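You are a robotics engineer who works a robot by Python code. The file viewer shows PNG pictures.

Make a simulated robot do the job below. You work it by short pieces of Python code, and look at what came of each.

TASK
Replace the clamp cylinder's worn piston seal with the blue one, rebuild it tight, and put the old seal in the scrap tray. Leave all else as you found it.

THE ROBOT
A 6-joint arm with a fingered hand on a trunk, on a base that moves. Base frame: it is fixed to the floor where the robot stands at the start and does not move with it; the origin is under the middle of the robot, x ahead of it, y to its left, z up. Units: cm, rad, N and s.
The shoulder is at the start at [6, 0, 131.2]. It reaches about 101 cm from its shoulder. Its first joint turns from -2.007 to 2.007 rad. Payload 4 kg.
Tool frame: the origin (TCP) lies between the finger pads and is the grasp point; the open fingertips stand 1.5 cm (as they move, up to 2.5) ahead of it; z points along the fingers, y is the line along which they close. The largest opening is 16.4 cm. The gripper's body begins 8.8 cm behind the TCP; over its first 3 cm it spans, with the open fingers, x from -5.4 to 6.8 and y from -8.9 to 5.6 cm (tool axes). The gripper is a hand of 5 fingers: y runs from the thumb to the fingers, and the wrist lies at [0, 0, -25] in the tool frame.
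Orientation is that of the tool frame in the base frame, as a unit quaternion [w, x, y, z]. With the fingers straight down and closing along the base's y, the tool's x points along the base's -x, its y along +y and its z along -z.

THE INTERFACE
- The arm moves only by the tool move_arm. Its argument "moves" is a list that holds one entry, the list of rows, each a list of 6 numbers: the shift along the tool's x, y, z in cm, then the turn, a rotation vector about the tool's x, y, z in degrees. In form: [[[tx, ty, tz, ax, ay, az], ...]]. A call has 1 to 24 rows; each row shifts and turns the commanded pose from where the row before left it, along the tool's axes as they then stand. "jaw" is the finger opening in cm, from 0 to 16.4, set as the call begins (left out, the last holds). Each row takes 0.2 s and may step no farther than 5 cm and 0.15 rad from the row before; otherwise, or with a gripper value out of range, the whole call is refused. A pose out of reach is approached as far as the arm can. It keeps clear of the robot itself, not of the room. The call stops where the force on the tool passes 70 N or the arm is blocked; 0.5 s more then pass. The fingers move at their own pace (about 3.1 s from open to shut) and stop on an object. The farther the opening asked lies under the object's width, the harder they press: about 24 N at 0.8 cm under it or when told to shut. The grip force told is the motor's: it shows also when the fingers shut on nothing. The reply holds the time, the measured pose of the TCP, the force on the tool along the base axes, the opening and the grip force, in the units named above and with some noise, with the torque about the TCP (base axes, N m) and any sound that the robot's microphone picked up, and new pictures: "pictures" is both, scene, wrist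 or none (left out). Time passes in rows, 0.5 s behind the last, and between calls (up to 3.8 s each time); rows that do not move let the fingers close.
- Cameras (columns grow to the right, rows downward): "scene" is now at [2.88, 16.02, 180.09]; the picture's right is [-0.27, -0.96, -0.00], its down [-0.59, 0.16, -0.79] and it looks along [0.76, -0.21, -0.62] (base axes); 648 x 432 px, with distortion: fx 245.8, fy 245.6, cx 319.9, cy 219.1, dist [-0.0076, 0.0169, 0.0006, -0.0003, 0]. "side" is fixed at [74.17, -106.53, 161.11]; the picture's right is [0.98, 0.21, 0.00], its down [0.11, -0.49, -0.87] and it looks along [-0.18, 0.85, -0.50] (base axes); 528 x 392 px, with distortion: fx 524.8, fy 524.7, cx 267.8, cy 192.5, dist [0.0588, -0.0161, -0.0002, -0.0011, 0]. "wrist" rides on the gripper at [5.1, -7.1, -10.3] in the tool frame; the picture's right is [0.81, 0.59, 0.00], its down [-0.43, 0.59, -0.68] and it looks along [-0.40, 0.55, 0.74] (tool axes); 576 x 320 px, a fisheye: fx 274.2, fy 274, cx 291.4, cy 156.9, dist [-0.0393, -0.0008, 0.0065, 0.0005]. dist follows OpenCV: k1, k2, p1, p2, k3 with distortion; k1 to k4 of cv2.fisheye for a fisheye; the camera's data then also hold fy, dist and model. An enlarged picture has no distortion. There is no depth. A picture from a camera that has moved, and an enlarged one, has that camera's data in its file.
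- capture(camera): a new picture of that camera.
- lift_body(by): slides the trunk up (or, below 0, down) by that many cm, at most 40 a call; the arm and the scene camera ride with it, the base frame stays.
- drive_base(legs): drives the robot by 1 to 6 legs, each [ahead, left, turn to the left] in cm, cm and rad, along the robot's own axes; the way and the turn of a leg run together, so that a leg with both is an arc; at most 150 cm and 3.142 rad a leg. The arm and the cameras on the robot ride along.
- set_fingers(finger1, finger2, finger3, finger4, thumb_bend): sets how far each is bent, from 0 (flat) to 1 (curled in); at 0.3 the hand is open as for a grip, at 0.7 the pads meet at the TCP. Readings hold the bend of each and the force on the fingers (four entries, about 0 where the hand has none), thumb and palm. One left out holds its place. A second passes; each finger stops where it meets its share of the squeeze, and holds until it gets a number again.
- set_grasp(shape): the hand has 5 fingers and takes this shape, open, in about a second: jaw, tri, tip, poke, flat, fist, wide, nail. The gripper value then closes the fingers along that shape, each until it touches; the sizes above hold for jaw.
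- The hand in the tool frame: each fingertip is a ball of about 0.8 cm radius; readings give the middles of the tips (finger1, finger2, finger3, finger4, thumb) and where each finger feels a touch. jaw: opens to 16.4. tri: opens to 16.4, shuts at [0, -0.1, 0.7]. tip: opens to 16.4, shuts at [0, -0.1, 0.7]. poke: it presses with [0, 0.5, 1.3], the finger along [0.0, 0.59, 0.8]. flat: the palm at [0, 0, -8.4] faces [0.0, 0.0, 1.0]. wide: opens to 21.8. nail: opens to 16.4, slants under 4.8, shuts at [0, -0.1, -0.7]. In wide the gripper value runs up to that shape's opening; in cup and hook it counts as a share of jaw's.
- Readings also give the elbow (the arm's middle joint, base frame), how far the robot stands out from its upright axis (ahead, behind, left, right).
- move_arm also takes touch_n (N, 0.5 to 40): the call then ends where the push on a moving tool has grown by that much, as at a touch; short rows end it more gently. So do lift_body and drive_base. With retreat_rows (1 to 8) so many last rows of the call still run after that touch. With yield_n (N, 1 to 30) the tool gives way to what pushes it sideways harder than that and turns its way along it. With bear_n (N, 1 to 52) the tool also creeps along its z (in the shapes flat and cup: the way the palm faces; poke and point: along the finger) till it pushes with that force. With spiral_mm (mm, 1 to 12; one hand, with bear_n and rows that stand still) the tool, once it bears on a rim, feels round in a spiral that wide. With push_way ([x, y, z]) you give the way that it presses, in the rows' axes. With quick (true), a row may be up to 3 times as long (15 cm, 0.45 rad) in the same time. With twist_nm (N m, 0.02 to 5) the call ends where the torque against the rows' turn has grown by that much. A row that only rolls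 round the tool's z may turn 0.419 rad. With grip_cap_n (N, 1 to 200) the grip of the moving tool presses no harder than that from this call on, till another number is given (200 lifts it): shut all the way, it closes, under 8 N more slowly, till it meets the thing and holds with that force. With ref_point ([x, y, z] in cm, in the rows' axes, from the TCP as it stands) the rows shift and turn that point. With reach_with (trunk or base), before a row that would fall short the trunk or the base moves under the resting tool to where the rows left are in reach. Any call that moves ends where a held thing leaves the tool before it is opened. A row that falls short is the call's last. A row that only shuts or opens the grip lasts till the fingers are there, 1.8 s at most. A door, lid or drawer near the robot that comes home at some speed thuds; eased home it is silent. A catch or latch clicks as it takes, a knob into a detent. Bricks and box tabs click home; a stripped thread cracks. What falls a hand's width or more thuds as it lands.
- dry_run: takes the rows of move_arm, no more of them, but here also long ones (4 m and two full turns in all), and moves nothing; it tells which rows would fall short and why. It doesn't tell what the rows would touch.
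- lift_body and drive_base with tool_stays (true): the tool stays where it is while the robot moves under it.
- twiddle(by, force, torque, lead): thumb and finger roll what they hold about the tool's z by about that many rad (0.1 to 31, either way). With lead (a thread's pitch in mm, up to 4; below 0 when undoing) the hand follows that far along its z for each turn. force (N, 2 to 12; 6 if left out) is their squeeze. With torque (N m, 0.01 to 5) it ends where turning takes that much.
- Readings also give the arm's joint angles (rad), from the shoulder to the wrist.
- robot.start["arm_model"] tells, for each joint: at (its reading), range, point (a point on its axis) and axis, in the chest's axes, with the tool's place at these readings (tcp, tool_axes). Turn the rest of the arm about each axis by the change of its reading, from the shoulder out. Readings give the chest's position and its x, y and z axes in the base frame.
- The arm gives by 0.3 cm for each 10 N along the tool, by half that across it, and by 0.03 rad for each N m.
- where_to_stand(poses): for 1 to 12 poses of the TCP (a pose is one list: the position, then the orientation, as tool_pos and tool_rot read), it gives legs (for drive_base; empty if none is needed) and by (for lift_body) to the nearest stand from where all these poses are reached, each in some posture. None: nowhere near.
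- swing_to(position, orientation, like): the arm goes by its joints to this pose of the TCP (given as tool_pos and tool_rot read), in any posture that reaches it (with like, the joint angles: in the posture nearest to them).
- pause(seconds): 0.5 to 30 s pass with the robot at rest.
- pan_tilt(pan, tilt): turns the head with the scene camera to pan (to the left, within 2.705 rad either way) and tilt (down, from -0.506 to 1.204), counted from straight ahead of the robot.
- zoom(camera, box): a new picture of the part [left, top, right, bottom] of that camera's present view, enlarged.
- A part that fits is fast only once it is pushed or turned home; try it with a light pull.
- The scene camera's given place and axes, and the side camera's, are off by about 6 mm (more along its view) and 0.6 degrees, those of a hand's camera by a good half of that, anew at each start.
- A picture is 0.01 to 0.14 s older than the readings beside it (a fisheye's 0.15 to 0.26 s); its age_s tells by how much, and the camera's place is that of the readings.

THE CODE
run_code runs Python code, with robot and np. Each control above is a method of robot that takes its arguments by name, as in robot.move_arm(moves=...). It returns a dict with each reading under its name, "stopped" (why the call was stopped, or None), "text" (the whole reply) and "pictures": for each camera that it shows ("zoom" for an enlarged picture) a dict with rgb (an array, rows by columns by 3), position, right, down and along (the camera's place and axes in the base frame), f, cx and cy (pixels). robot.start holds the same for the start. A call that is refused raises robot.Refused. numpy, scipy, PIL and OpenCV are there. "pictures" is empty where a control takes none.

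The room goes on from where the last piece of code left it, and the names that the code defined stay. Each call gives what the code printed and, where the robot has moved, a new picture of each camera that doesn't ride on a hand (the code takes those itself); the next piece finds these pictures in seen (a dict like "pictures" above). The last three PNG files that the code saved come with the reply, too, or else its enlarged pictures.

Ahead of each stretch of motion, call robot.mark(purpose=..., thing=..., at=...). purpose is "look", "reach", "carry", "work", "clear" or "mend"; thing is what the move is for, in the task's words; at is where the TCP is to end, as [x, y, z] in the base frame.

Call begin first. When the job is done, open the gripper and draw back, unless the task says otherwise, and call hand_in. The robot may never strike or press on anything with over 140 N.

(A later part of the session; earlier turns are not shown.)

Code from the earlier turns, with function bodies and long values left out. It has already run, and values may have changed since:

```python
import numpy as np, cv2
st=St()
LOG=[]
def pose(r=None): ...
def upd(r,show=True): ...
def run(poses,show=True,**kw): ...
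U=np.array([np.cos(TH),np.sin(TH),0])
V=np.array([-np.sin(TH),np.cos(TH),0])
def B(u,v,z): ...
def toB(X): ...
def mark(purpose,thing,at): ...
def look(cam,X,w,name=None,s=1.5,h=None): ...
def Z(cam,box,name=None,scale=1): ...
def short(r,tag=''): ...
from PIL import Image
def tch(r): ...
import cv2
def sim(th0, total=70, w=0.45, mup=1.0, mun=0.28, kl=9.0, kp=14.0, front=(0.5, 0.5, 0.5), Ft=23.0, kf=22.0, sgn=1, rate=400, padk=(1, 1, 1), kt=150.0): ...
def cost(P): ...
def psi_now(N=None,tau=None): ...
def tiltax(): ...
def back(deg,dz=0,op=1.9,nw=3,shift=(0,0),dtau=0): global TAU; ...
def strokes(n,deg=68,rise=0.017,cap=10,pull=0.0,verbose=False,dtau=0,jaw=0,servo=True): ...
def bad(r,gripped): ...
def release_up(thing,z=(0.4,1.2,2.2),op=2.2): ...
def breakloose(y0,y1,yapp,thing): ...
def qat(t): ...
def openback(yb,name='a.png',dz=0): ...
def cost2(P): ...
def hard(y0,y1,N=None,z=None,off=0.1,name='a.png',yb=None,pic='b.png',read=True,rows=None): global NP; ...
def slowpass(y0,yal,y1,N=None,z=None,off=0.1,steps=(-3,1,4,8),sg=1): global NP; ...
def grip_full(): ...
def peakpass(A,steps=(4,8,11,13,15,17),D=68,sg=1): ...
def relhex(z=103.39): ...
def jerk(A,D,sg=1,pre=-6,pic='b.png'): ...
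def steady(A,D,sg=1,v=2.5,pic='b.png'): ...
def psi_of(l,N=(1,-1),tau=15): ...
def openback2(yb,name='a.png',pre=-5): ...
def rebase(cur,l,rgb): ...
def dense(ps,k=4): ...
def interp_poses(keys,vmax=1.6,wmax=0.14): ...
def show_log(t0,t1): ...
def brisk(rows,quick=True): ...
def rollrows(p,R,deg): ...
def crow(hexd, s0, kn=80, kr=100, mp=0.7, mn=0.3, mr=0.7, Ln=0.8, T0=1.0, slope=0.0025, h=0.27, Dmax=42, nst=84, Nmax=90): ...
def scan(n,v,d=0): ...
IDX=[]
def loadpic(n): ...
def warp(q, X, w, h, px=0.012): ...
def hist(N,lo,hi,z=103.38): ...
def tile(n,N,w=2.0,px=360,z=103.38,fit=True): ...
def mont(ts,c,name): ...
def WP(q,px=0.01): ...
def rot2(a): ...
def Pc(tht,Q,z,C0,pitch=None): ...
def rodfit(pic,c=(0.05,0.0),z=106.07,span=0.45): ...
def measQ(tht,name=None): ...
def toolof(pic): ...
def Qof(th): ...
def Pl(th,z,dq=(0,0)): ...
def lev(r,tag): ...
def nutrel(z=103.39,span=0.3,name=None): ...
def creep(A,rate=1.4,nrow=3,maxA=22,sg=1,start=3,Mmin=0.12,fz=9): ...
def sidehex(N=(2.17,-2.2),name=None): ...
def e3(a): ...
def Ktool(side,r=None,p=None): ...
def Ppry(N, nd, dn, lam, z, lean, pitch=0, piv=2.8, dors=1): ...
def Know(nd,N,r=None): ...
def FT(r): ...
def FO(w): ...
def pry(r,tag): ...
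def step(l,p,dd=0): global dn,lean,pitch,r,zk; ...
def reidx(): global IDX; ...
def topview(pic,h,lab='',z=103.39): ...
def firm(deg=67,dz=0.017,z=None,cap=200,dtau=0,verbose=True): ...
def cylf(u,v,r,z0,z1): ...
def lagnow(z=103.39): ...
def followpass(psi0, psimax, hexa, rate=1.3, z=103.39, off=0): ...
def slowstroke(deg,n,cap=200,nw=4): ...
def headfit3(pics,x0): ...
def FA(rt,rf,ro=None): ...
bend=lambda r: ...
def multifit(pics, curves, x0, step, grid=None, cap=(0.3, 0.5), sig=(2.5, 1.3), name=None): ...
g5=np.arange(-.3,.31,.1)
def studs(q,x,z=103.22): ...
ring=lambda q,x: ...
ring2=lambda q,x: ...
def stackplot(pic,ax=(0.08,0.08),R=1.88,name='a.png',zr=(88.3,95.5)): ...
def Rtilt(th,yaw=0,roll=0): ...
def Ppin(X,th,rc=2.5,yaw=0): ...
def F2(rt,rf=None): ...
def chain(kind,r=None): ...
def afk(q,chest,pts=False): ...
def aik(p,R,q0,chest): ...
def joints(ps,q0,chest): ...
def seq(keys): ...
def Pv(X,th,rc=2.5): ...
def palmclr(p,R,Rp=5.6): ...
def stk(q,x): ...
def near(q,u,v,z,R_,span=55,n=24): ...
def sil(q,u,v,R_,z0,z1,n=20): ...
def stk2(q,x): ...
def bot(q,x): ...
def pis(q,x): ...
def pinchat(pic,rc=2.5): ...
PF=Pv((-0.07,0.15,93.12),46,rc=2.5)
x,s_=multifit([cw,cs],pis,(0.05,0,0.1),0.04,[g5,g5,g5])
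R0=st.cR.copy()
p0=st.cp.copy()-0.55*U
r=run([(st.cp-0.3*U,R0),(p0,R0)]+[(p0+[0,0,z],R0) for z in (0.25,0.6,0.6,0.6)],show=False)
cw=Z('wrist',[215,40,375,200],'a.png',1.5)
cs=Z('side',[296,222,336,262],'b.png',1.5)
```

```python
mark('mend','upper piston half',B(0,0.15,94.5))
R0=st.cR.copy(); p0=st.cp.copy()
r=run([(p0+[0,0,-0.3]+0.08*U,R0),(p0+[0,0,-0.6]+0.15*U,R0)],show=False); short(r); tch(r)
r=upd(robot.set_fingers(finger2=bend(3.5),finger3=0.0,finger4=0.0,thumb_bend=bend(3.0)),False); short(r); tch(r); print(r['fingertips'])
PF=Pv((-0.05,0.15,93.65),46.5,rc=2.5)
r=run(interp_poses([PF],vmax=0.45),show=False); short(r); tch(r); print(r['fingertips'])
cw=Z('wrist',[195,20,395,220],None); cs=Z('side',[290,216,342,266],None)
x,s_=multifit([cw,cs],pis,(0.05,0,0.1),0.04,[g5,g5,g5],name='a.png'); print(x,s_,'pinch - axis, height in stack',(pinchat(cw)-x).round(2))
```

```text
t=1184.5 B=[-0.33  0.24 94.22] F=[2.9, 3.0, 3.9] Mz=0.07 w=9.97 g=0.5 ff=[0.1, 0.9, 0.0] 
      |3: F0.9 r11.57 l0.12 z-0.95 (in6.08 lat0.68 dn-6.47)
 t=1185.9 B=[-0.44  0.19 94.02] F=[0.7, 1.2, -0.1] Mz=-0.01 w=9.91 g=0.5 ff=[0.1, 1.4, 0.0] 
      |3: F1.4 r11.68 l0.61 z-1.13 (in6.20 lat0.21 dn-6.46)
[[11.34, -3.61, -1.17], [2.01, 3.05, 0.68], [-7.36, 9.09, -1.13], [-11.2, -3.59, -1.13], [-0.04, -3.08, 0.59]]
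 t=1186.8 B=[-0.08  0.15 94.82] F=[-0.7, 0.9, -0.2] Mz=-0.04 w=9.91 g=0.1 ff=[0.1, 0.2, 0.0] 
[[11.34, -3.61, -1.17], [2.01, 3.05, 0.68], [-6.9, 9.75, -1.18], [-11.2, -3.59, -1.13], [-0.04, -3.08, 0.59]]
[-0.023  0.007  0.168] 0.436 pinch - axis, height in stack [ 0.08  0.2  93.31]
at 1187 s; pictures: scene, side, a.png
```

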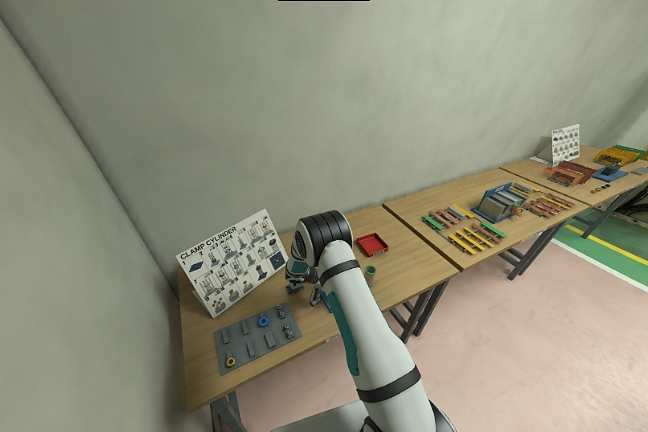

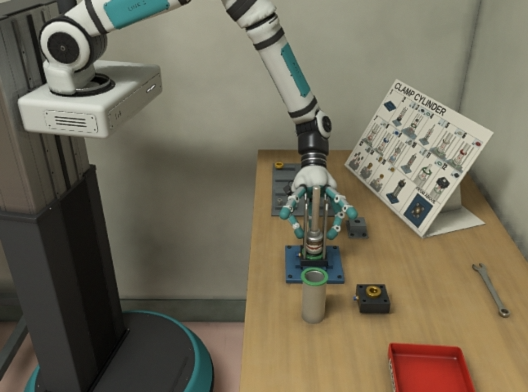

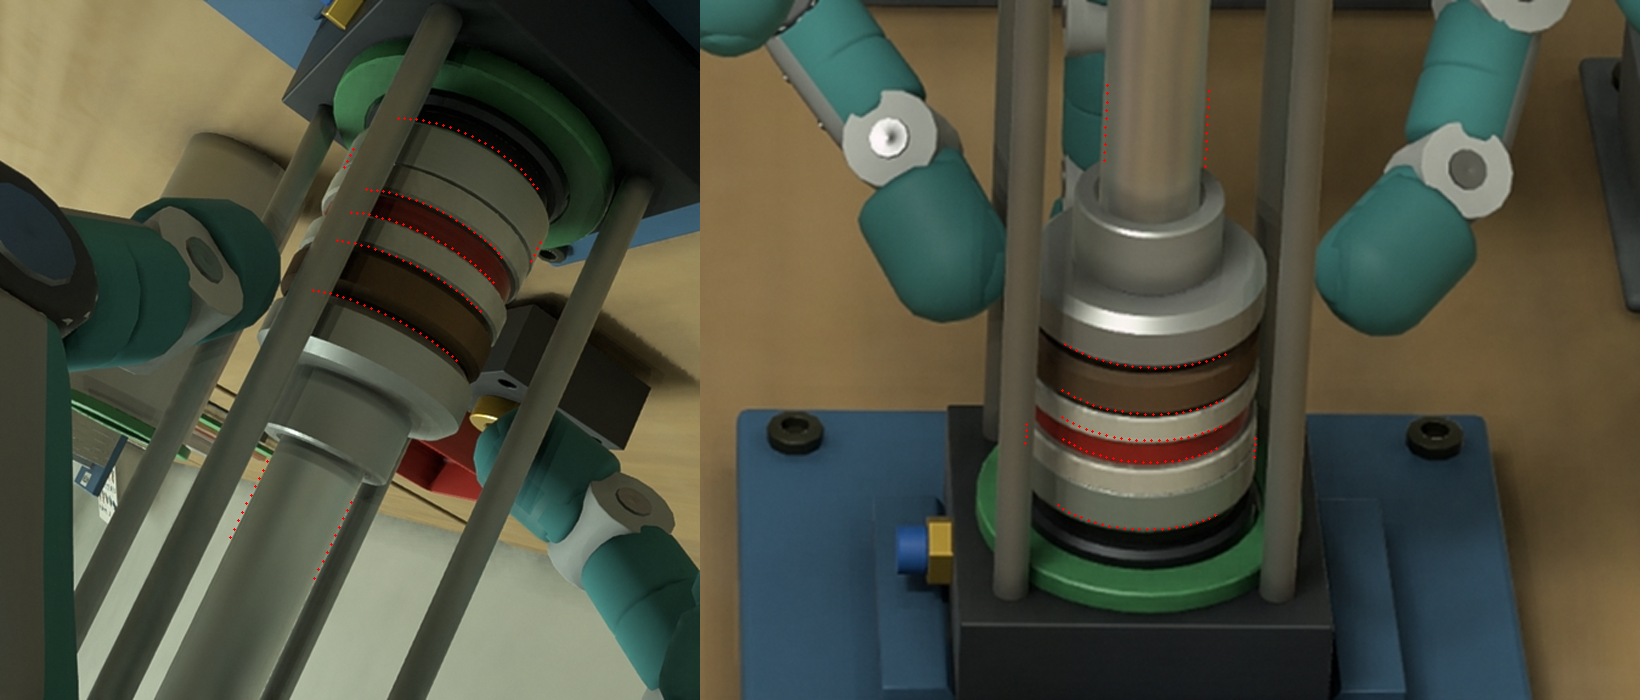

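```python
import inspect
w=robot.capture(camera='wrist'); 
pw=w['pictures']['wrist']; Image.fromarray(pw['rgb']).resize((1152,640),Image.BICUBIC).save('w.png')
a=look('side',B(0,0,94),110,'a.png',1.5)
b=look('scene',B(0,0,94),60,'b.png',1.5)
print(st.r['text'])
```

```text
time_s: 1186.8
tool_pos: [63.11, -9.75, 94.82]
tool_rot: [0.342, 0.687, 0.61, -0.199]
force: [-0.7, 0.9, -0.2]
moment: [0.0, -0.01, -0.04]
grip_width: 9.91
grasp_force: 0.1
shape: fingers
bend: [0.0, 0.56, 0.0, 0.0, 0.59]
finger forces: [0.0, 0.1, 0.2, 0.1, 0.0, 0.0]
fingertips: [[11.34, -3.61, -1.17], [2.01, 3.05, 0.68], [-6.9, 9.75, -1.18], [-11.2, -3.59, -1.13], [-0.04, -3.08, 0.59]]
joint angles: [-0.148, 1.021, 0.0, 1.649, -1.206, 0.888, 1.269]
elbow: [37.81, 4.54, 146.19]
joints allow a turn about the tool's z of: [1.745, -4.189]
trunk travel left (down, up): [-84.0, 15.0]
robot x, y, heading: [0.07, 0.11, 0.001]
stands out: [72.6, 30.8, 30.8, 30.8]
chest position: [0.24, 0.23, 131.09]
chest axes: [[1.0, -0.0001, -0.002], [0.0001, 1.0, -0.0011], [0.002, 0.0011, 1.0]]
head pan, tilt: [-0.271, 0.661]
at 1187 s; pictures: w.png, a.png, b.png
```

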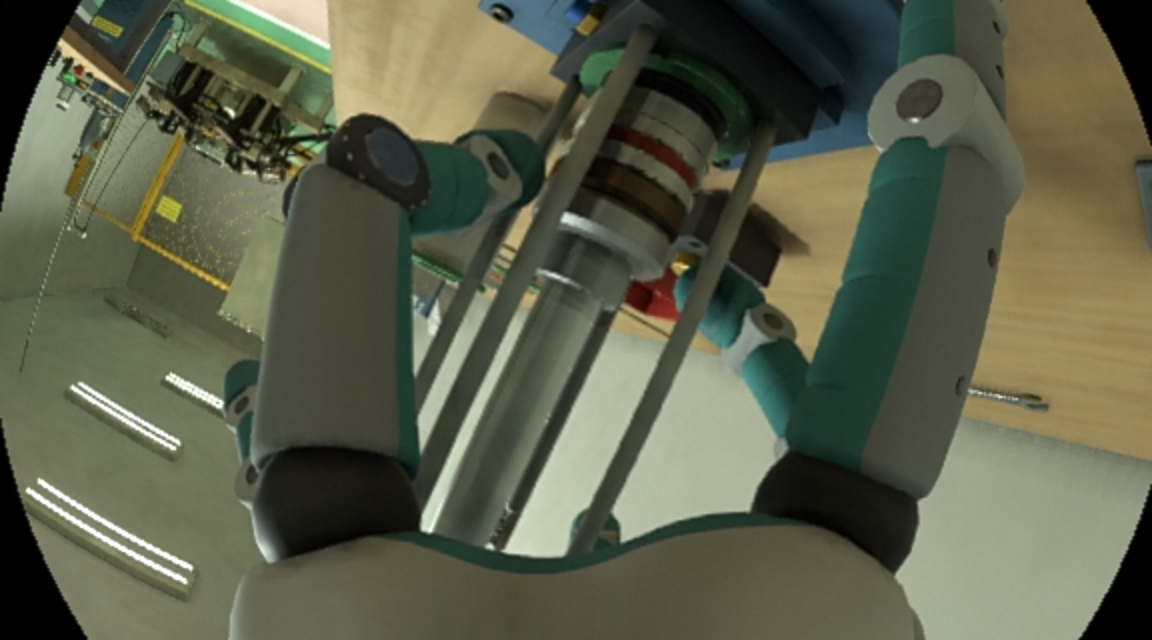

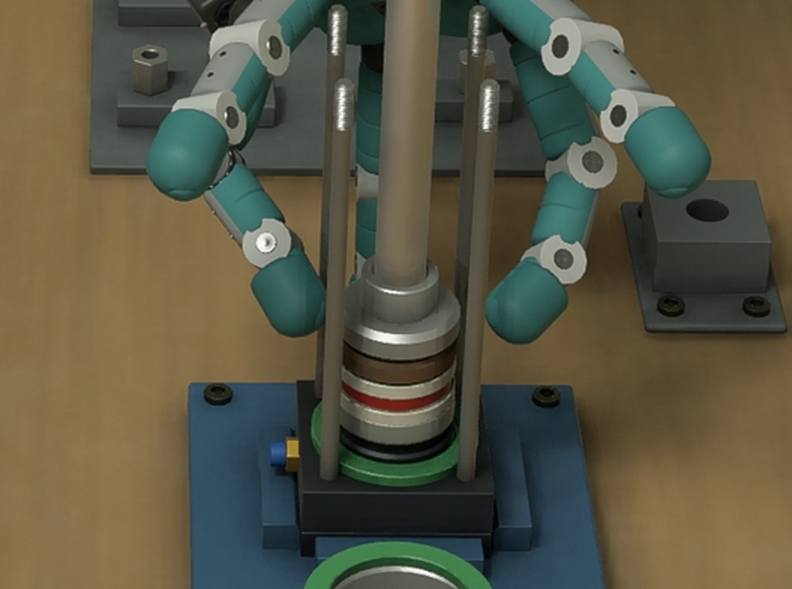

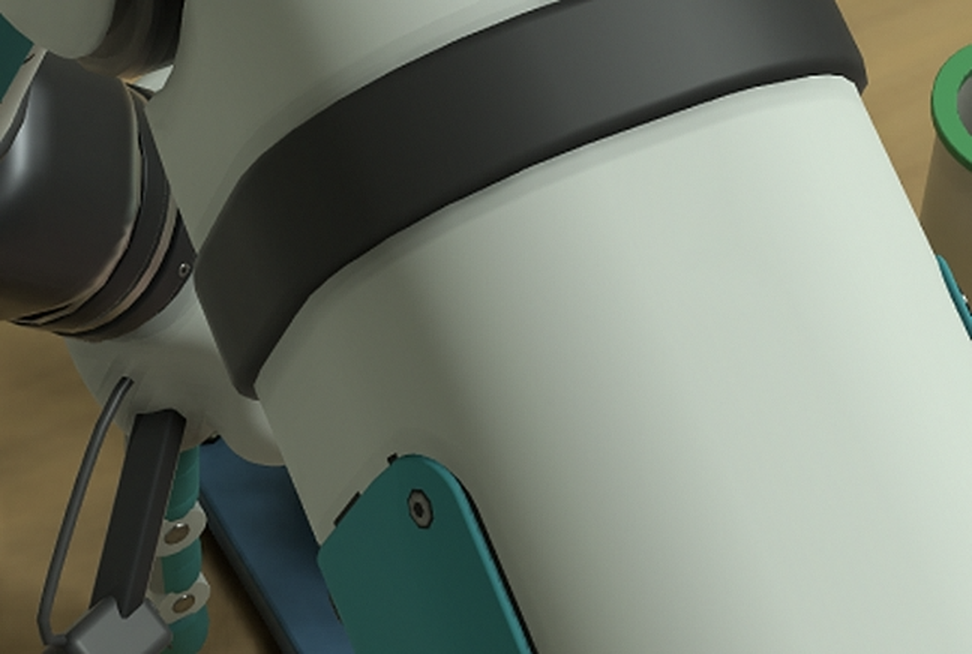

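```python
import os
ims=[]
for e in IDX[:30]:
    p=loadpic(e[0]); im=Image.fromarray(p['rgb']).resize((260,175)); im=np.ascontiguousarray(np.array(im)); cv2.putText(im,f'{e[0]} {e[1]}',(3,14),0,0.5,(255,255,0),1); ims.append(im)
Image.fromarray(np.vstack([np.hstack(ims[i:i+6]) for i in range(0,30,6)])).save('a.png')
```

```text
at 1187 s; pictures: a.png
```

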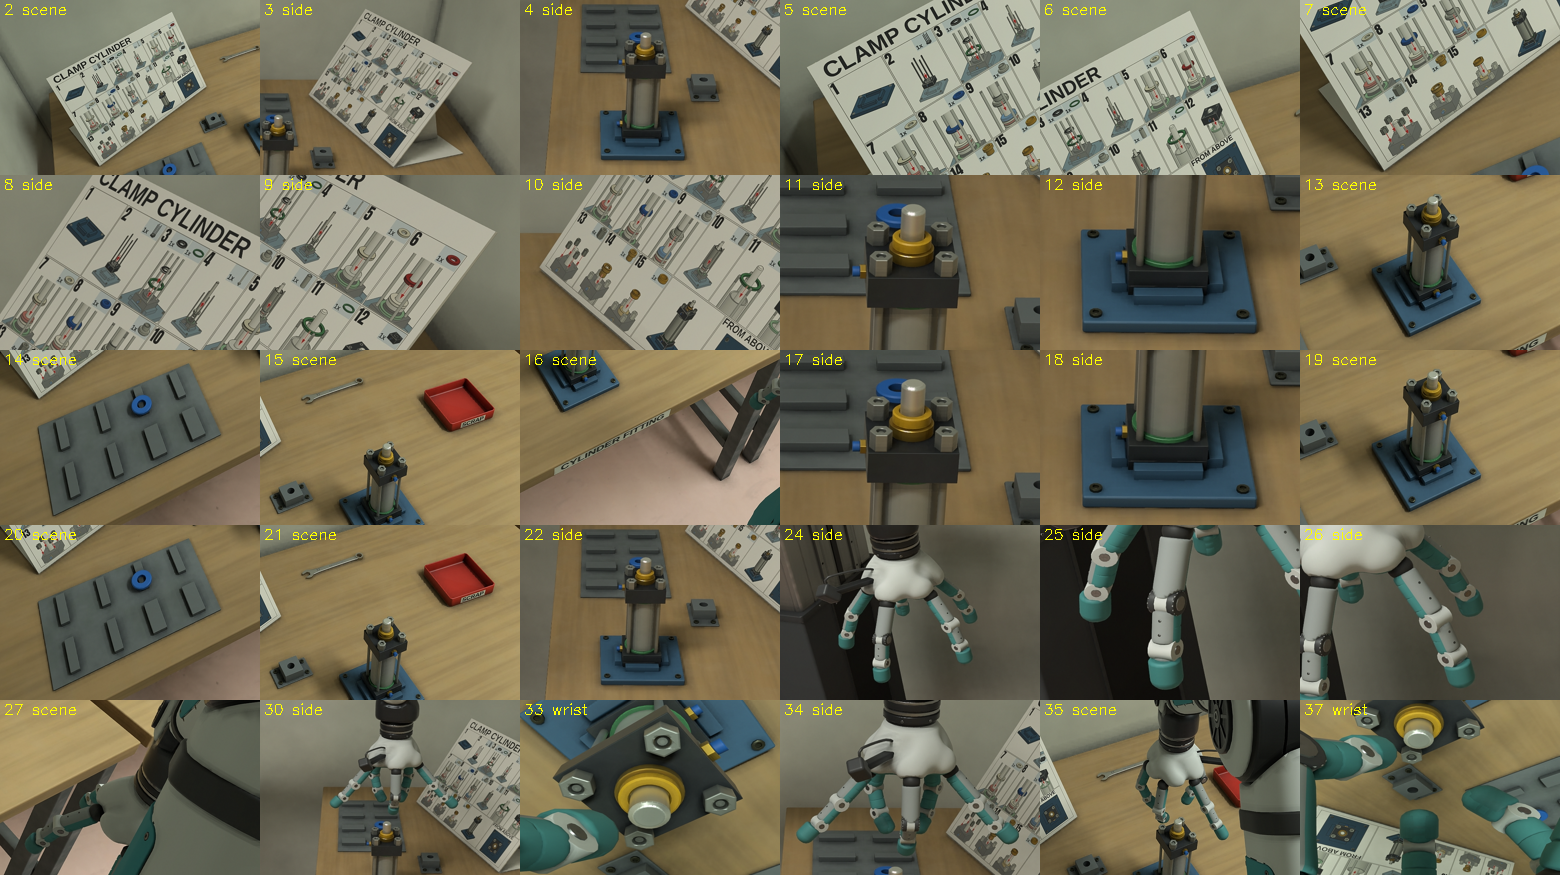

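```python
for n,nm in [(5,'a.png'),(7,'b.png'),(10,'c.png')]:
    p=loadpic(n); im=Image.fromarray(p['rgb']); im.resize((int(im.width*1.8),int(im.height*1.8)),Image.BICUBIC).save(nm)
```

```text
at 1187 s; pictures: a.png, b.png, c.png
```

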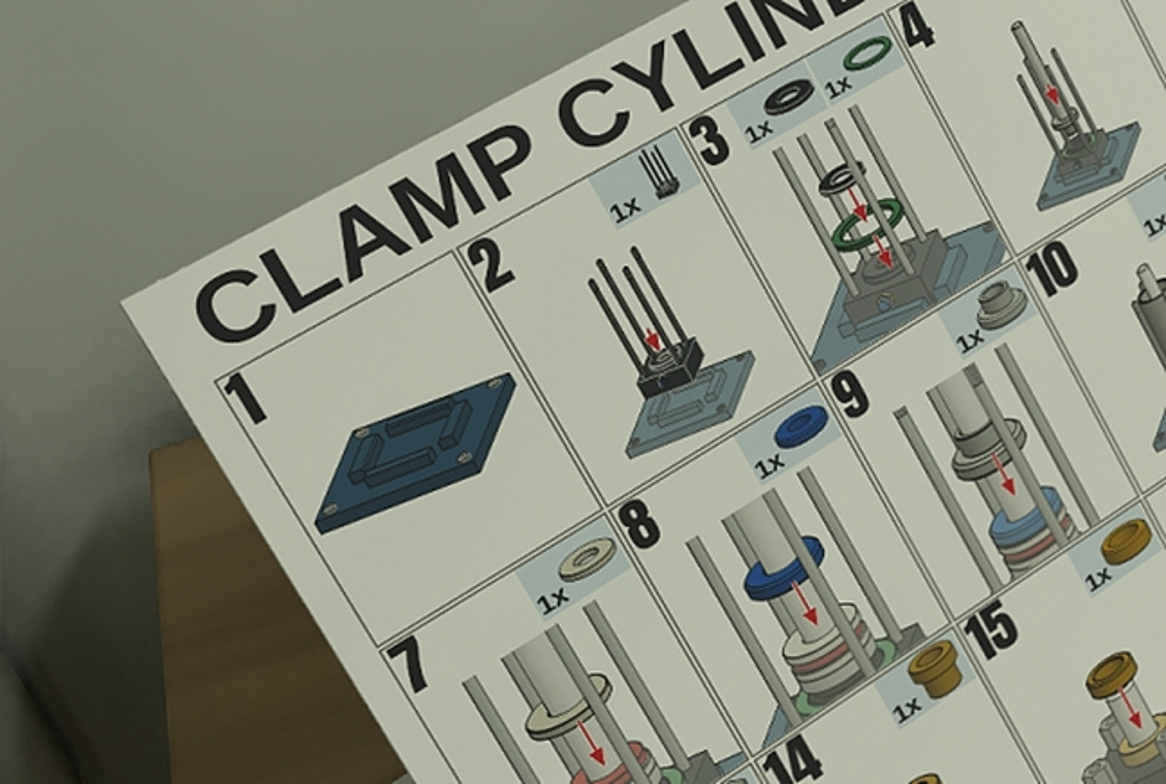

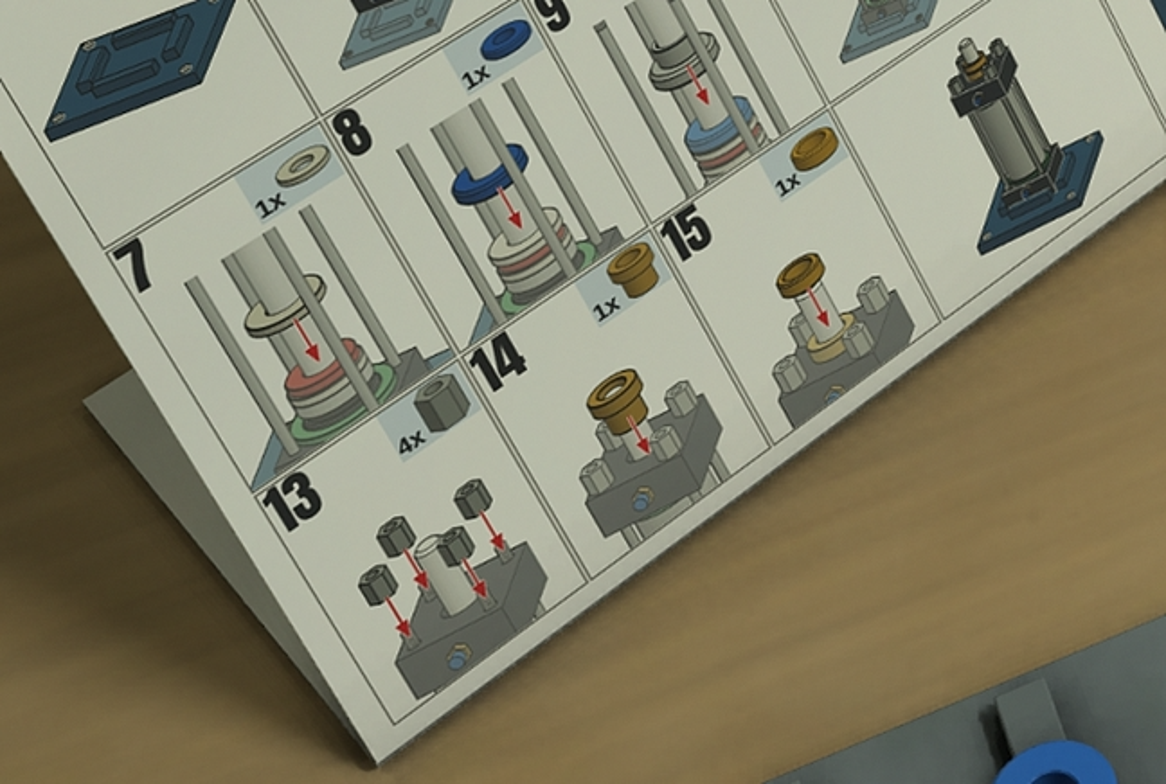

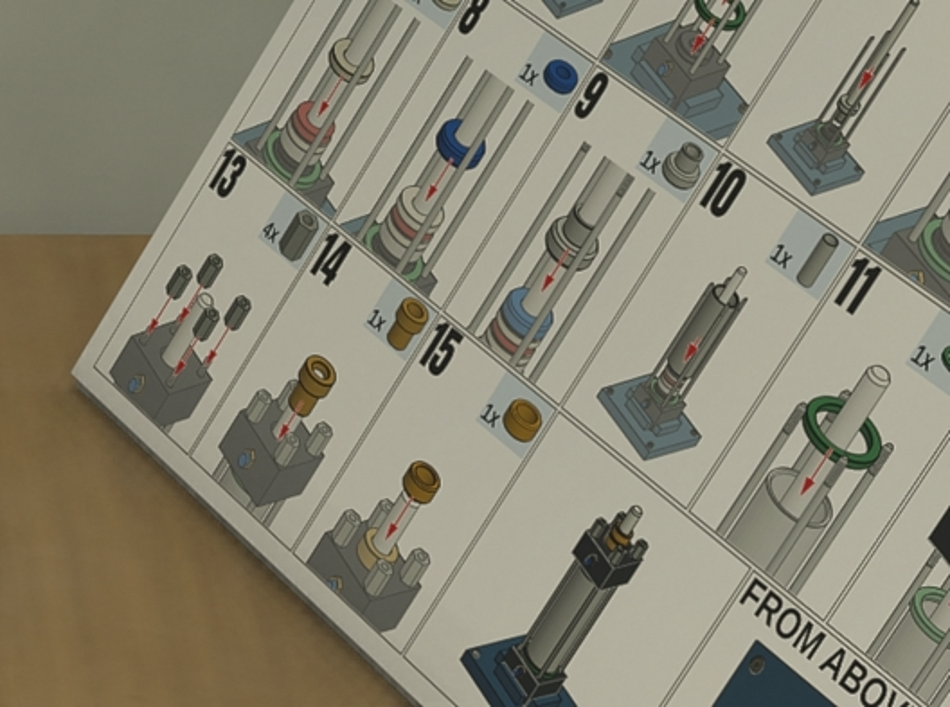

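```python
for i,r in enumerate(LOG):
    h=[l for l in r['text'].split('\n') if l.startswith('heard')]
    if h: print(i,r['time_s'],h, r['force'], toB(np.array(r['tool_pos'])).round(2))
print()
for i,r in enumerate(LOG[:30]):
    print(i,r['time_s'],toB(np.array(r['tool_pos'])).round(2),r['force'],r['grip_width'],r['grasp_force'],r['finger forces'],r['stopped'])
print()
for i,r in list(enumerate(LOG))[-32:]:
    print(i,r['time_s'],toB(np.array(r['tool_pos'])).round(2),r['force'],r['moment'],r['finger forces'],r['bend'],r['stopped'])
```

```text
16 22.0 ['heard: pop'] [2.4, 1.4, -0.6] [  0.62  -0.04 104.77]

0 0.9 [-35.94 -20.14 107.23] [0.7, -0.6, -0.8] 16.4 0.1 [0.0, 0.0, 0.0, 0.0, 0.0, 0.1] None
1 4.2 [  0.85   1.31 111.04] [-0.6, 0.3, 0.4] 4.41 0.0 [0.1, 0.1, 0.0, 0.0, 0.0, 0.1] None
2 4.7 [  0.85   1.31 111.05] [0.0, -0.4, 0.5] 4.42 0.1 [0.0, 0.0, 0.0, 0.0, 0.0, 0.0] None
3 6.7 [  0.73   1.37 111.31] [-0.6, -0.4, 0.9] 9.83 0.0 [0.1, 0.0, 0.0, 0.1, 0.0, 0.0] None
4 8.6 [  0.75  -0.08 104.2 ] [0.0, 0.4, -0.5] 9.84 0.0 [0.0, 0.0, 0.0, 0.0, 0.0, 0.0] None
5 9.1 [  0.73  -0.07 104.2 ] [0.8, 0.4, 0.1] 9.84 0.2 [0.1, 0.0, 0.0, 0.0, 0.0, 0.1] None
6 9.7 [  0.73   0.16 104.24] [0.6, 0.4, 0.1] 9.84 0.1 [0.0, 0.1, 0.0, 0.0, 0.0, 0.0] None
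7 10.9 [  0.72   0.11 104.22] [0.5, -1.3, 0.0] 9.92 0.6 [0.0, 0.0, 0.0, 0.1, 1.1, 0.1] None
8 12.2 [  0.63   0.01 104.21] [1.2, -1.2, 1.3] 10.04 0.6 [0.0, 0.4, 0.1, 0.1, 2.8, 0.1] None
9 13.2 [  0.63  -0.03 104.23] [0.2, -2.7, 1.9] 10.05 2.6 [0.0, 1.1, 0.0, 0.0, 4.4, 0.0] None
10 14.6 [  0.57  -0.03 105.46] [0.2, -1.6, -1.6] 10.03 1.4 [0.1, 0.8, 0.0, 0.0, 2.1, 0.0] None
11 15.7 [  0.63   0.02 104.52] [1.8, -2.1, 2.5] 10.03 1.7 [0.0, 1.2, 0.0, 0.0, 3.3, 0.0] None
12 16.7 [  0.61   0.1  104.33] [0.1, -0.5, 0.3] 9.83 0.2 [0.0, 0.1, 0.0, 0.1, 0.0, 0.1] None
13 18.0 [  0.82   0.06 103.53] [-1.3, 1.8, 7.7] 9.83 0.1 [0.0, 0.1, 0.1, 0.1, 0.1, 0.0] None
14 18.6 [  0.6    0.01 103.68] [0.4, 1.2, 2.0] 9.83 0.0 [0.0, 0.0, 0.1, 0.0, 0.1, 0.0] None
15 19.9 [  0.69   0.1  103.78] [-0.1, 2.7, 4.0] 9.94 3.0 [0.0, 3.8, 0.1, 0.0, 1.3, 0.0] None
16 22.0 [  0.62  -0.04 104.77] [2.4, 1.4, -0.6] 9.89 3.8 [0.1, 4.4, 0.0, 0.0, 2.7, 0.1] stopped in row 8: the held thing left the tool; the commanded pose is now the measured one
17 24.4 [  0.95   0.   108.2 ] [-0.3, 0.6, 0.4] 10.02 3.1 [0.0, 3.3, 0.0, 0.0, 3.3, 0.0] None
18 28.8 [-5.85 47.26 89.15] [0.5, -0.6, -0.4] 10.04 4.9 [0.0, 4.8, 0.0, 0.0, 5.2, 0.0] None
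19 31.2 [-5.52 47.36 87.12] [-0.9, 1.2, 0.9] 10.08 4.2 [0.0, 4.3, 0.0, 0.0, 2.6, 0.0] stopped in row 8: the force on the tool changed by as much as was asked; the commanded pose now lies on the row's line, as far along as the tool got
20 32.5 [-5.48 47.32 87.11] [0.7, -0.4, 0.1] 9.83 0.1 [0.0, 0.0, 0.0, 0.0, 0.1, 0.0] None
21 36.7 [ -2.04   2.16 105.72] [0.2, -0.9, 0.0] 2.53 0.0 [0.1, 0.0, 0.0, 0.0, 0.0, 0.1] None
22 37.8 [ -2.1    2.21 103.72] [-0.3, 0.9, 0.6] 2.53 0.0 [0.0, 0.0, 0.0, 0.0, 0.1, 0.1] None
23 51.4 [ -1.84   2.   103.95] [1.3, 0.0, 0.0] 0.55 1.3 [0.1, 3.1, 1.0, 0.0, 2.9, 0.0] None
24 86.6 [ -1.99   2.09 105.57] [-0.7, 1.0, 0.6] 0.0 18.1 [0.0, 0.0, 0.0, 0.0, 0.1, 0.0] the grip shut on nothing
25 88.4 [ -2.     2.33 105.37] [0.2, 0.4, 0.5] 2.62 0.0 [0.1, 0.1, 0.1, 0.0, 0.1, 0.0] None
26 90.3 [ -2.03   2.39 103.68] [-1.7, 0.7, 1.5] 2.6 0.1 [0.1, 0.1, 2.0, 0.1, 0.1, 0.1] None
27 92.0 [ -2.02   2.48 103.74] [-4.0, 2.2, 3.5] 0.54 19.3 [0.1, 5.2, 7.5, 0.1, 11.2, 0.0] None
28 93.1 [ -1.99   2.49 103.57] [-0.5, 2.5, 1.8] 0.0 20.7 [0.0, 0.0, 0.0, 0.0, 0.1, 0.0] stopped in row 3: the held thing left the tool; the commanded pose is now the measured one
29 104.1 [ -2.48   5.03 103.51] [0.6, -0.2, 0.2] 0.0 24.0 [0.0, 0.0, 0.0, 0.0, 0.0, 0.1] None

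671 1139.2 [  0.06   0.98 117.84] [-0.4, 0.5, -1.0] [0.03, 0.01, 0.01] [0.0, 2.1, 2.4, 0.1, 4.1, 0.0] [0.0, 0.66, 0.65, 0.0, 0.54] None
672 1143.6 [ -0.89 -14.96  95.56] [-0.3, -0.8, -0.3] [0.02, -0.01, -0.01] [0.0, 2.2, 2.5, 0.0, 4.3, 0.0] [0.0, 0.66, 0.65, 0.0, 0.54] None
673 1145.9 [ -1.01 -14.96  94.01] [0.0, -0.5, 0.1] [0.0, 0.0, -0.02] [0.1, 2.1, 2.6, 0.0, 4.5, 0.0] [0.0, 0.66, 0.65, 0.0, 0.54] stopped in row 7: the force on the tool changed by as much as was asked; the commanded pose now lies on the row's line, as far along as the tool got
674 1147.1 [ -1.   -15.01  93.89] [-0.4, 0.1, -0.1] [0.0, 0.02, -0.02] [0.0, 0.1, 0.0, 0.0, 0.0, 0.0] [0.0, 0.61, 0.53, 0.0, 0.49] None
675 1148.4 [ -1.05 -15.05  98.99] [0.8, -0.3, -1.2] [0.03, 0.04, -0.02] [0.0, 0.0, 0.0, 0.1, 0.1, 0.0] [0.0, 0.54, 0.36, 0.0, 0.49] None
676 1153.5 [ 0.16  2.69 96.67] [0.1, -0.6, 0.6] [0.0, 0.0, 0.0] [0.0, 0.0, 0.1, 0.1, 0.0, 0.0] [0.0, 0.49, 0.04, 0.0, 0.49] None
677 1155.7 [ 0.11 -0.05 93.82] [-0.7, 1.9, 0.8] [-0.13, -0.04, -0.03] [0.0, 0.1, 1.2, 1.6, 0.1, 0.1] [0.0, 0.49, 0.04, 0.0, 0.49] None
678 1156.6 [ 0.1  -0.07 93.83] [-0.4, 1.7, 0.9] [-0.13, -0.08, 0.0] [0.0, 0.0, 1.3, 1.6, 0.2, 0.0] [0.0, 0.53, 0.09, 0.0, 0.6] None
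679 1158.0 [ 0.09 -0.08 93.82] [-0.6, 1.7, 0.0] [-0.12, 0.0, 0.0] [0.0, 0.0, 1.5, 1.6, 0.1, 0.0] [0.0, 0.54, 0.09, 0.0, 0.62] None
680 1159.3 [ 0.13 -0.09 93.82] [0.2, 1.1, -1.0] [-0.14, -0.06, 0.0] [0.0, 1.8, 0.9, 1.5, 1.0, 0.0] [0.0, 0.61, 0.1, 0.05, 0.62] None
681 1160.8 [ 0.19 -0.03 94.7 ] [-0.3, 0.7, -0.8] [-0.01, -0.03, -0.01] [0.1, 1.4, 0.6, 0.7, 1.4, 0.1] [0.0, 0.61, 0.15, 0.0, 0.62] None
682 1162.5 [ 0.19 -0.04 93.98] [-0.8, 0.7, 2.1] [0.0, 0.0, 0.03] [0.0, 0.1, 0.4, 0.7, 0.0, 0.0] [0.0, 0.6, 0.23, 0.0, 0.62] stopped in row 3: the held thing left the tool; the commanded pose is now the measured one
683 1163.7 [-0.01 -0.03 94.  ] [-1.8, 1.4, -0.8] [-0.01, 0.06, 0.0] [0.1, 4.0, 0.7, 0.2, 4.9, 0.0] [0.0, 0.6, 0.24, 0.0, 0.62] None
684 1164.6 [ 0.22  0.08 94.27] [-1.1, 1.4, -3.0] [-0.04, -0.04, 0.0] [0.0, 2.4, 0.7, 0.9, 2.8, 0.0] [0.0, 0.63, 0.19, 0.0, 0.62] None
685 1165.7 [ 0.17 -0.   94.9 ] [1.1, 0.4, -1.5] [-0.01, 0.06, 0.02] [0.1, 1.6, 0.3, 0.2, 1.2, 0.0] [0.0, 0.62, 0.23, 0.0, 0.6] None
686 1167.8 [ 0.14  0.   94.87] [0.3, 1.4, -0.3] [-0.03, -0.02, 0.0] [0.0, 0.1, 0.5, 0.1, 0.0, 0.0] [0.0, 0.59, 0.26, 0.0, 0.59] None
687 1168.7 [ 0.19  0.37 95.53] [-0.4, 0.6, 0.0] [0.0, 0.02, -0.03] [0.1, 0.0, 0.1, 0.0, 0.0, 0.0] [0.0, 0.59, 0.26, 0.0, 0.59] None
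688 1169.2 [ 0.02  0.2  95.61] [-0.3, 0.2, 0.1] [0.0, 0.02, 0.02] [0.0, 0.0, 0.1, 0.0, 0.1, 0.0] [0.0, 0.59, 0.26, 0.0, 0.59] None
689 1170.5 [-0.09  0.12 95.67] [-2.5, -0.8, 3.0] [0.02, -0.13, 0.12] [0.0, 8.0, 1.3, 0.0, 9.0, 0.0] [0.0, 0.6, 0.3, 0.0, 0.66] None
690 1172.2 [-0.13  0.12 96.14] [-0.8, -1.9, -0.8] [-0.03, -0.14, 0.11] [0.0, 6.6, 0.1, 0.0, 7.4, 0.0] [0.0, 0.6, 0.3, 0.0, 0.66] None
691 1173.5 [-0.03  0.2  96.15] [-0.6, -0.6, 0.0] [-0.02, 0.0, -0.02] [0.1, 0.0, 0.0, 0.0, 0.1, 0.1] [0.0, 0.54, 0.2, 0.0, 0.58] None
692 1174.9 [ 0.17  0.2  94.37] [-1.4, -0.2, 0.9] [-0.01, -0.09, 0.01] [0.0, 0.0, 0.4, 0.9, 0.0, 0.1] [0.0, 0.57, 0.2, 0.0, 0.58] None
693 1175.7 [ 0.12  0.14 94.29] [-0.1, 2.9, 0.1] [-0.16, 0.05, -0.02] [0.0, 0.0, 2.0, 0.8, 0.0, 0.0] [0.0, 0.57, 0.2, 0.0, 0.58] None
694 1176.9 [ 0.11  0.13 94.33] [1.8, 2.2, 0.0] [-0.05, 0.04, 0.02] [0.0, 3.9, 2.0, 1.0, 2.9, 0.0] [0.0, 0.6, 0.27, 0.0, 0.62] None
695 1178.4 [-0.01  0.08 94.89] [1.1, 0.0, -1.7] [-0.07, 0.04, -0.01] [0.0, 4.7, 1.4, 0.3, 4.5, 0.0] [0.0, 0.6, 0.28, 0.02, 0.63] None
696 1179.9 [-0.01  0.07 94.94] [0.1, 0.0, 0.3] [-0.01, 0.0, 0.0] [0.0, 0.0, 0.0, 0.2, 0.1, 0.0] [0.0, 0.59, 0.1, 0.03, 0.59] None
697 1180.8 [ 0.07  0.23 94.17] [-0.1, -0.8, -0.3] [-0.03, 0.01, -0.01] [0.0, 0.0, 0.2, 0.0, 0.0, 0.0] [0.0, 0.59, 0.1, 0.03, 0.59] None
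698 1181.8 [-0.2   0.17 94.16] [-1.8, 0.6, -0.4] [-0.01, 0.07, 0.06] [0.0, 9.0, 1.7, 0.0, 14.2, 0.0] [0.0, 0.58, 0.01, 0.03, 0.65] None
699 1183.6 [-0.53  0.03 94.57] [1.2, -0.7, -4.3] [-0.04, 0.08, 0.09] [0.0, 9.3, 1.9, 0.0, 10.0, 0.1] [0.0, 0.57, 0.1, 0.03, 0.65] None
700 1184.5 [-0.33  0.24 94.22] [2.9, 3.0, 3.9] [-0.05, -0.02, 0.07] [0.0, 0.1, 0.9, 0.0, 0.0, 0.1] [0.0, 0.61, 0.09, 0.03, 0.63] None
701 1185.9 [-0.44  0.19 94.02] [0.7, 1.2, -0.1] [-0.08, 0.12, -0.01] [0.0, 0.1, 1.4, 0.1, 0.0, 0.1] [0.0, 0.56, 0.03, 0.0, 0.59] None
702 1186.8 [-0.08  0.15 94.82] [-0.7, 0.9, -0.2] [0.0, -0.01, -0.04] [0.0, 0.1, 0.2, 0.1, 0.0, 0.0] [0.0, 0.56, 0.0, 0.0, 0.59] None
at 1187 s; pictures: none, as the robot has not moved
```

```python
import re,ast
def touches(r,ks=(1,4)):
    if 'touch' not in r: return
    t=r['touch']
    if isinstance(t,str): t=ast.literal_eval(re.sub(r'(?<=[\[ ])-(?=[,\]])','None',t))
    p,R=pose(r); s=''
    for k in range(5):
        f=toB(p+R@np.array(r['fingertips'][k]))
        if k in ks:
            s+=f" |{k+1}: F{r['finger forces'][k]:.1f} tip{f.round(2)}"
            if t[k] is not None and not isinstance(t[k],str): s+=f" c{toB(p+R@np.array(t[k])).round(2)}"
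        elif t[k] is not None and not isinstance(t[k],str) and r['finger forces'][k]>0.4: s+=f" |{k+1}: F{r['finger forces'][k]:.1f} c{toB(p+R@np.array(t[k])).round(1)}"
    print('   ',s)
for i in [680,681,683,684,685,689,690,694,695,698,699]:
    print(i,LOG[i]['force']); touches(LOG[i])
touches(LOG[702]); p,R=pose(LOG[702]); print([toB(p+R@np.array(f)).round(2) for f in LOG[702]['fingertips']])
```

```text
680 [0.2, 1.1, -1.0]
     |2: F1.8 tip[ 2.54 -0.12 92.76] c[ 2.03  0.01 92.71] |3: F0.9 c[  2.5   2.2 102.6] |4: F1.5 c[ -2.3   2.2 102.6] |5: F1.0 tip[-2.35  0.03 92.74] c[-1.82 -0.03 92.79]
681 [-0.3, 0.7, -0.8]
     |2: F1.4 tip[ 2.55  0.09 93.39] c[ 2.02  0.24 93.51] |3: F0.6 c[  2.6   2.3 103.2] |4: F0.7 c[ -2.2   2.2 103.2] |5: F1.4 tip[-2.16  0.09 93.68] c[-1.79 -0.01 93.65]
683 [-1.8, 1.4, -0.8]
     |2: F4.0 tip[ 2.43 -0.61 92.95] c[ 1.9  -0.46 93.03] |3: F0.7 c[  2.5   2.2 102.5] |5: F4.9 tip[-2.3   0.05 93.03] c[-1.78 -0.09 93.01]
684 [-1.1, 1.4, -3.0]
     |2: F2.4 tip[ 2.3  -0.44 93.45] c[ 1.83 -0.25 93.37] |3: F0.7 c[  2.5   2.3 103. ] |4: F0.9 c[ -2.2   2.4 103. ] |5: F2.8 tip[-2.4   0.01 93.06] c[-1.95  0.01 93.24]
685 [1.1, 0.4, -1.5]
     |2: F1.6 tip[ 2.35 -0.58 94.1 ] c[ 1.83 -0.48 93.9 ] |5: F1.2 tip[-2.53  0.15 93.86] c[-1.83  0.11 93.77]
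689 [-2.5, -0.8, 3.0]
     |2: F8.0 tip[ 2.32 -0.35 94.47] c[ 2.19 -0.29 93.85] |3: F1.3 c[  2.7   2.1 103.3] |5: F9.0 tip[-1.59  0.   94.85] c[-2.17  1.91 95.93]
690 [-0.8, -1.9, -0.8]
     |2: F6.6 tip[ 2.01 -0.12 94.52] c[ 1.87 -0.17 93.81] |5: F7.4 tip[-1.6  -0.04 95.35] c[-2.07  2.14 96.38]
694 [1.8, 2.2, 0.0]
     |2: F3.9 tip[ 2.46 -0.14 93.01] c[ 2.12 -0.06 93.17] |3: F2.0 c[  2.6   2.2 102.9] |4: F1.0 c[ -2.2   2.2 103.1] |5: F2.9 tip[-2.3   0.22 93.29] c[-1.73  0.13 93.33]
695 [1.1, 0.0, -1.7]
     |2: F4.7 tip[ 2.38 -0.12 93.47] c[ 1.91 -0.   93.61] |3: F1.4 c[  2.3   2.3 103.3] |5: F4.5 tip[-2.42  0.18 93.85] c[-1.95  0.09 93.85]
698 [-1.8, 0.6, -0.4]
     |2: F9.0 tip[ 2.74  0.01 93.06] c[ 2.25  0.13 93.15] |3: F1.7 c[  2.5   2.3 102.8] |5: F14.2 tip[-1.89  0.09 93.24] c[-1.59  0.09 93.37]
699 [1.2, -0.7, -4.3]
     |2: F9.3 tip[ 2.6  -0.15 93.22] c[ 2.16 -0.13 93.41] |3: F1.9 c[  2.    2.2 103.4] |5: F10.0 tip[-1.97  0.06 93.91] c[-1.48 -0.07 93.95]
[array([ 0.04,  9.17, 86.98]), array([ 3.45,  0.31, 93.66]), array([  7.03,  -5.59, 102.61]), array([ -6.98,  -5.57, 102.51]), array([-3.01,  0.35, 93.74])]
at 1187 s; pictures: none, as the robot has not moved
```

```python
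mark('reach','upper piston half',st.cp)
r=robot.set_fingers(finger2=bend(1.5),thumb_bend=bend(2.35)); upd(r,False); short(r); touches(r)
r=robot.set_fingers(finger2=0.76,thumb_bend=bend(2.15)); upd(r,False); short(r); touches(r)
a=look('side',B(0,0,93),60,'a.png',1.5)
pw=look('wrist',B(0,0,93),200,'w.png',1.5)
```

```text
t=1188.2 B=[ 0.07  0.26 94.68] F=[1.0, 1.4, -0.8] Mz=0.04 w=9.92 g=4.7 ff=[4.7, 0.1, 4.3] 
     |2: F4.7 tip[ 2.58 -0.05 93.5 ] c[ 2.02  0.04 93.45] |5: F4.3 tip[-2.27  0.46 93.76] c[-1.69  0.29 93.79]
 t=1189.3 B=[-0.03  0.18 94.6 ] F=[-1.5, 0.1, 1.6] Mz=0.05 w=9.99 g=7.7 ff=[6.5, 0.0, 8.2] 
     |2: F6.5 tip[ 2.76 -0.38 93.43] c[ 2.14 -0.2  93.47] |5: F8.2 tip[-2.11  0.25 93.69] c[-1.54  0.1  93.66]
at 1189 s; pictures: scene, side, a.png, w.png
```

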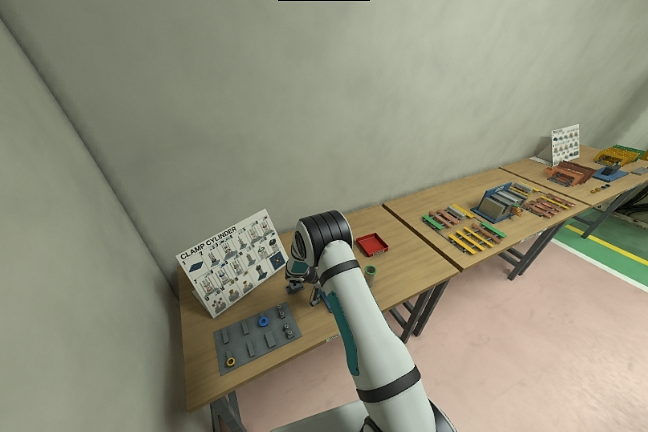

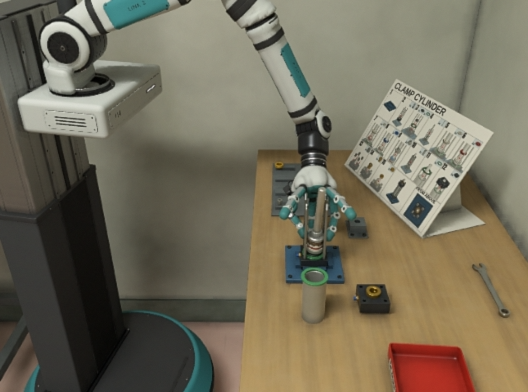

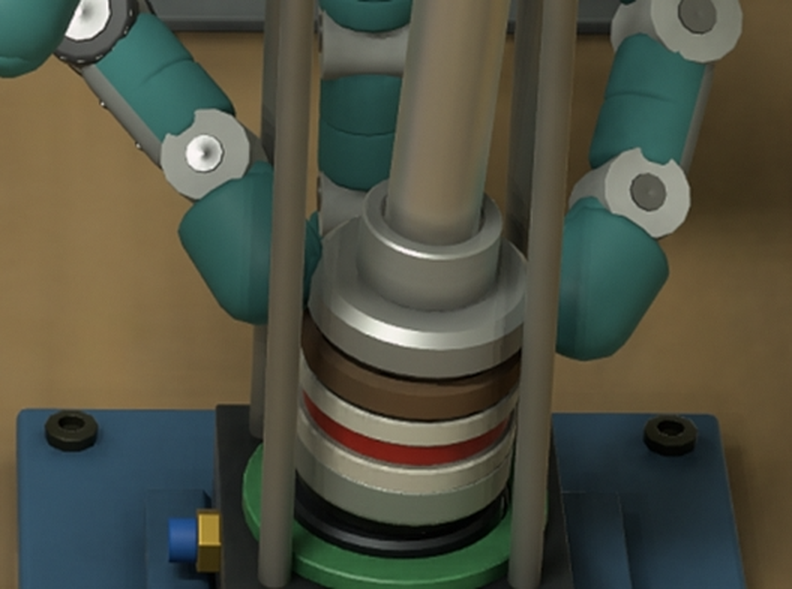

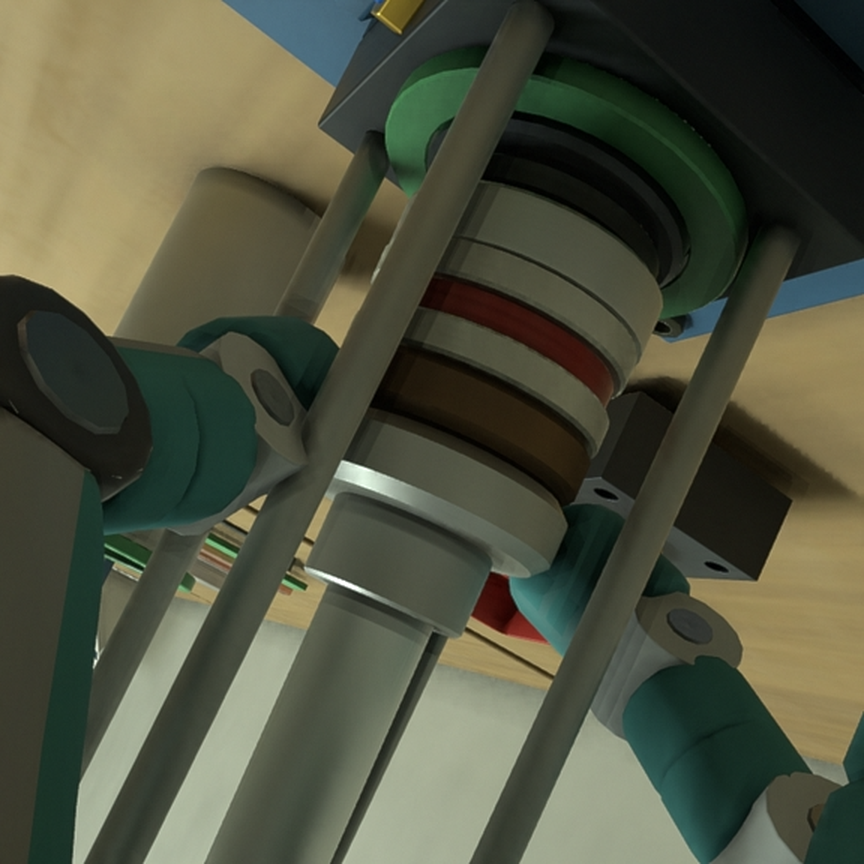

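```python
p0=st.cp.copy(); R0=st.cR.copy()
tgt=p0-0.25*U+np.array([0,0,0.7])
mark('work','upper piston half',tgt)
ps=[(p0-0.25*U*min(1,(i+1)/3)+np.array([0,0,0.7*max(0,(i-1))/7]),R0) for i in range(9)]
r=run(ps+[ps[-1]]*3,show=False); short(r); touches(r)
a=look('side',B(0,0,93),60,'a.png',1.5)
pw=look('wrist',B(0,0,93),200,'w.png',1.5)
```

```text
t=1191.8 B=[-0.18  0.1  95.21] F=[0.5, -0.1, -4.3] Mz=0.0 w=9.98 g=6.4 ff=[6.7, 0.0, 6.1] 
     |2: F6.7 tip[ 2.47 -0.39 93.91] c[ 1.99 -0.22 93.94] |5: F6.1 tip[-2.36  0.09 94.17] c[-1.87 -0.04 94.26]
at 1192 s; pictures: scene, side, a.png, w.png
```

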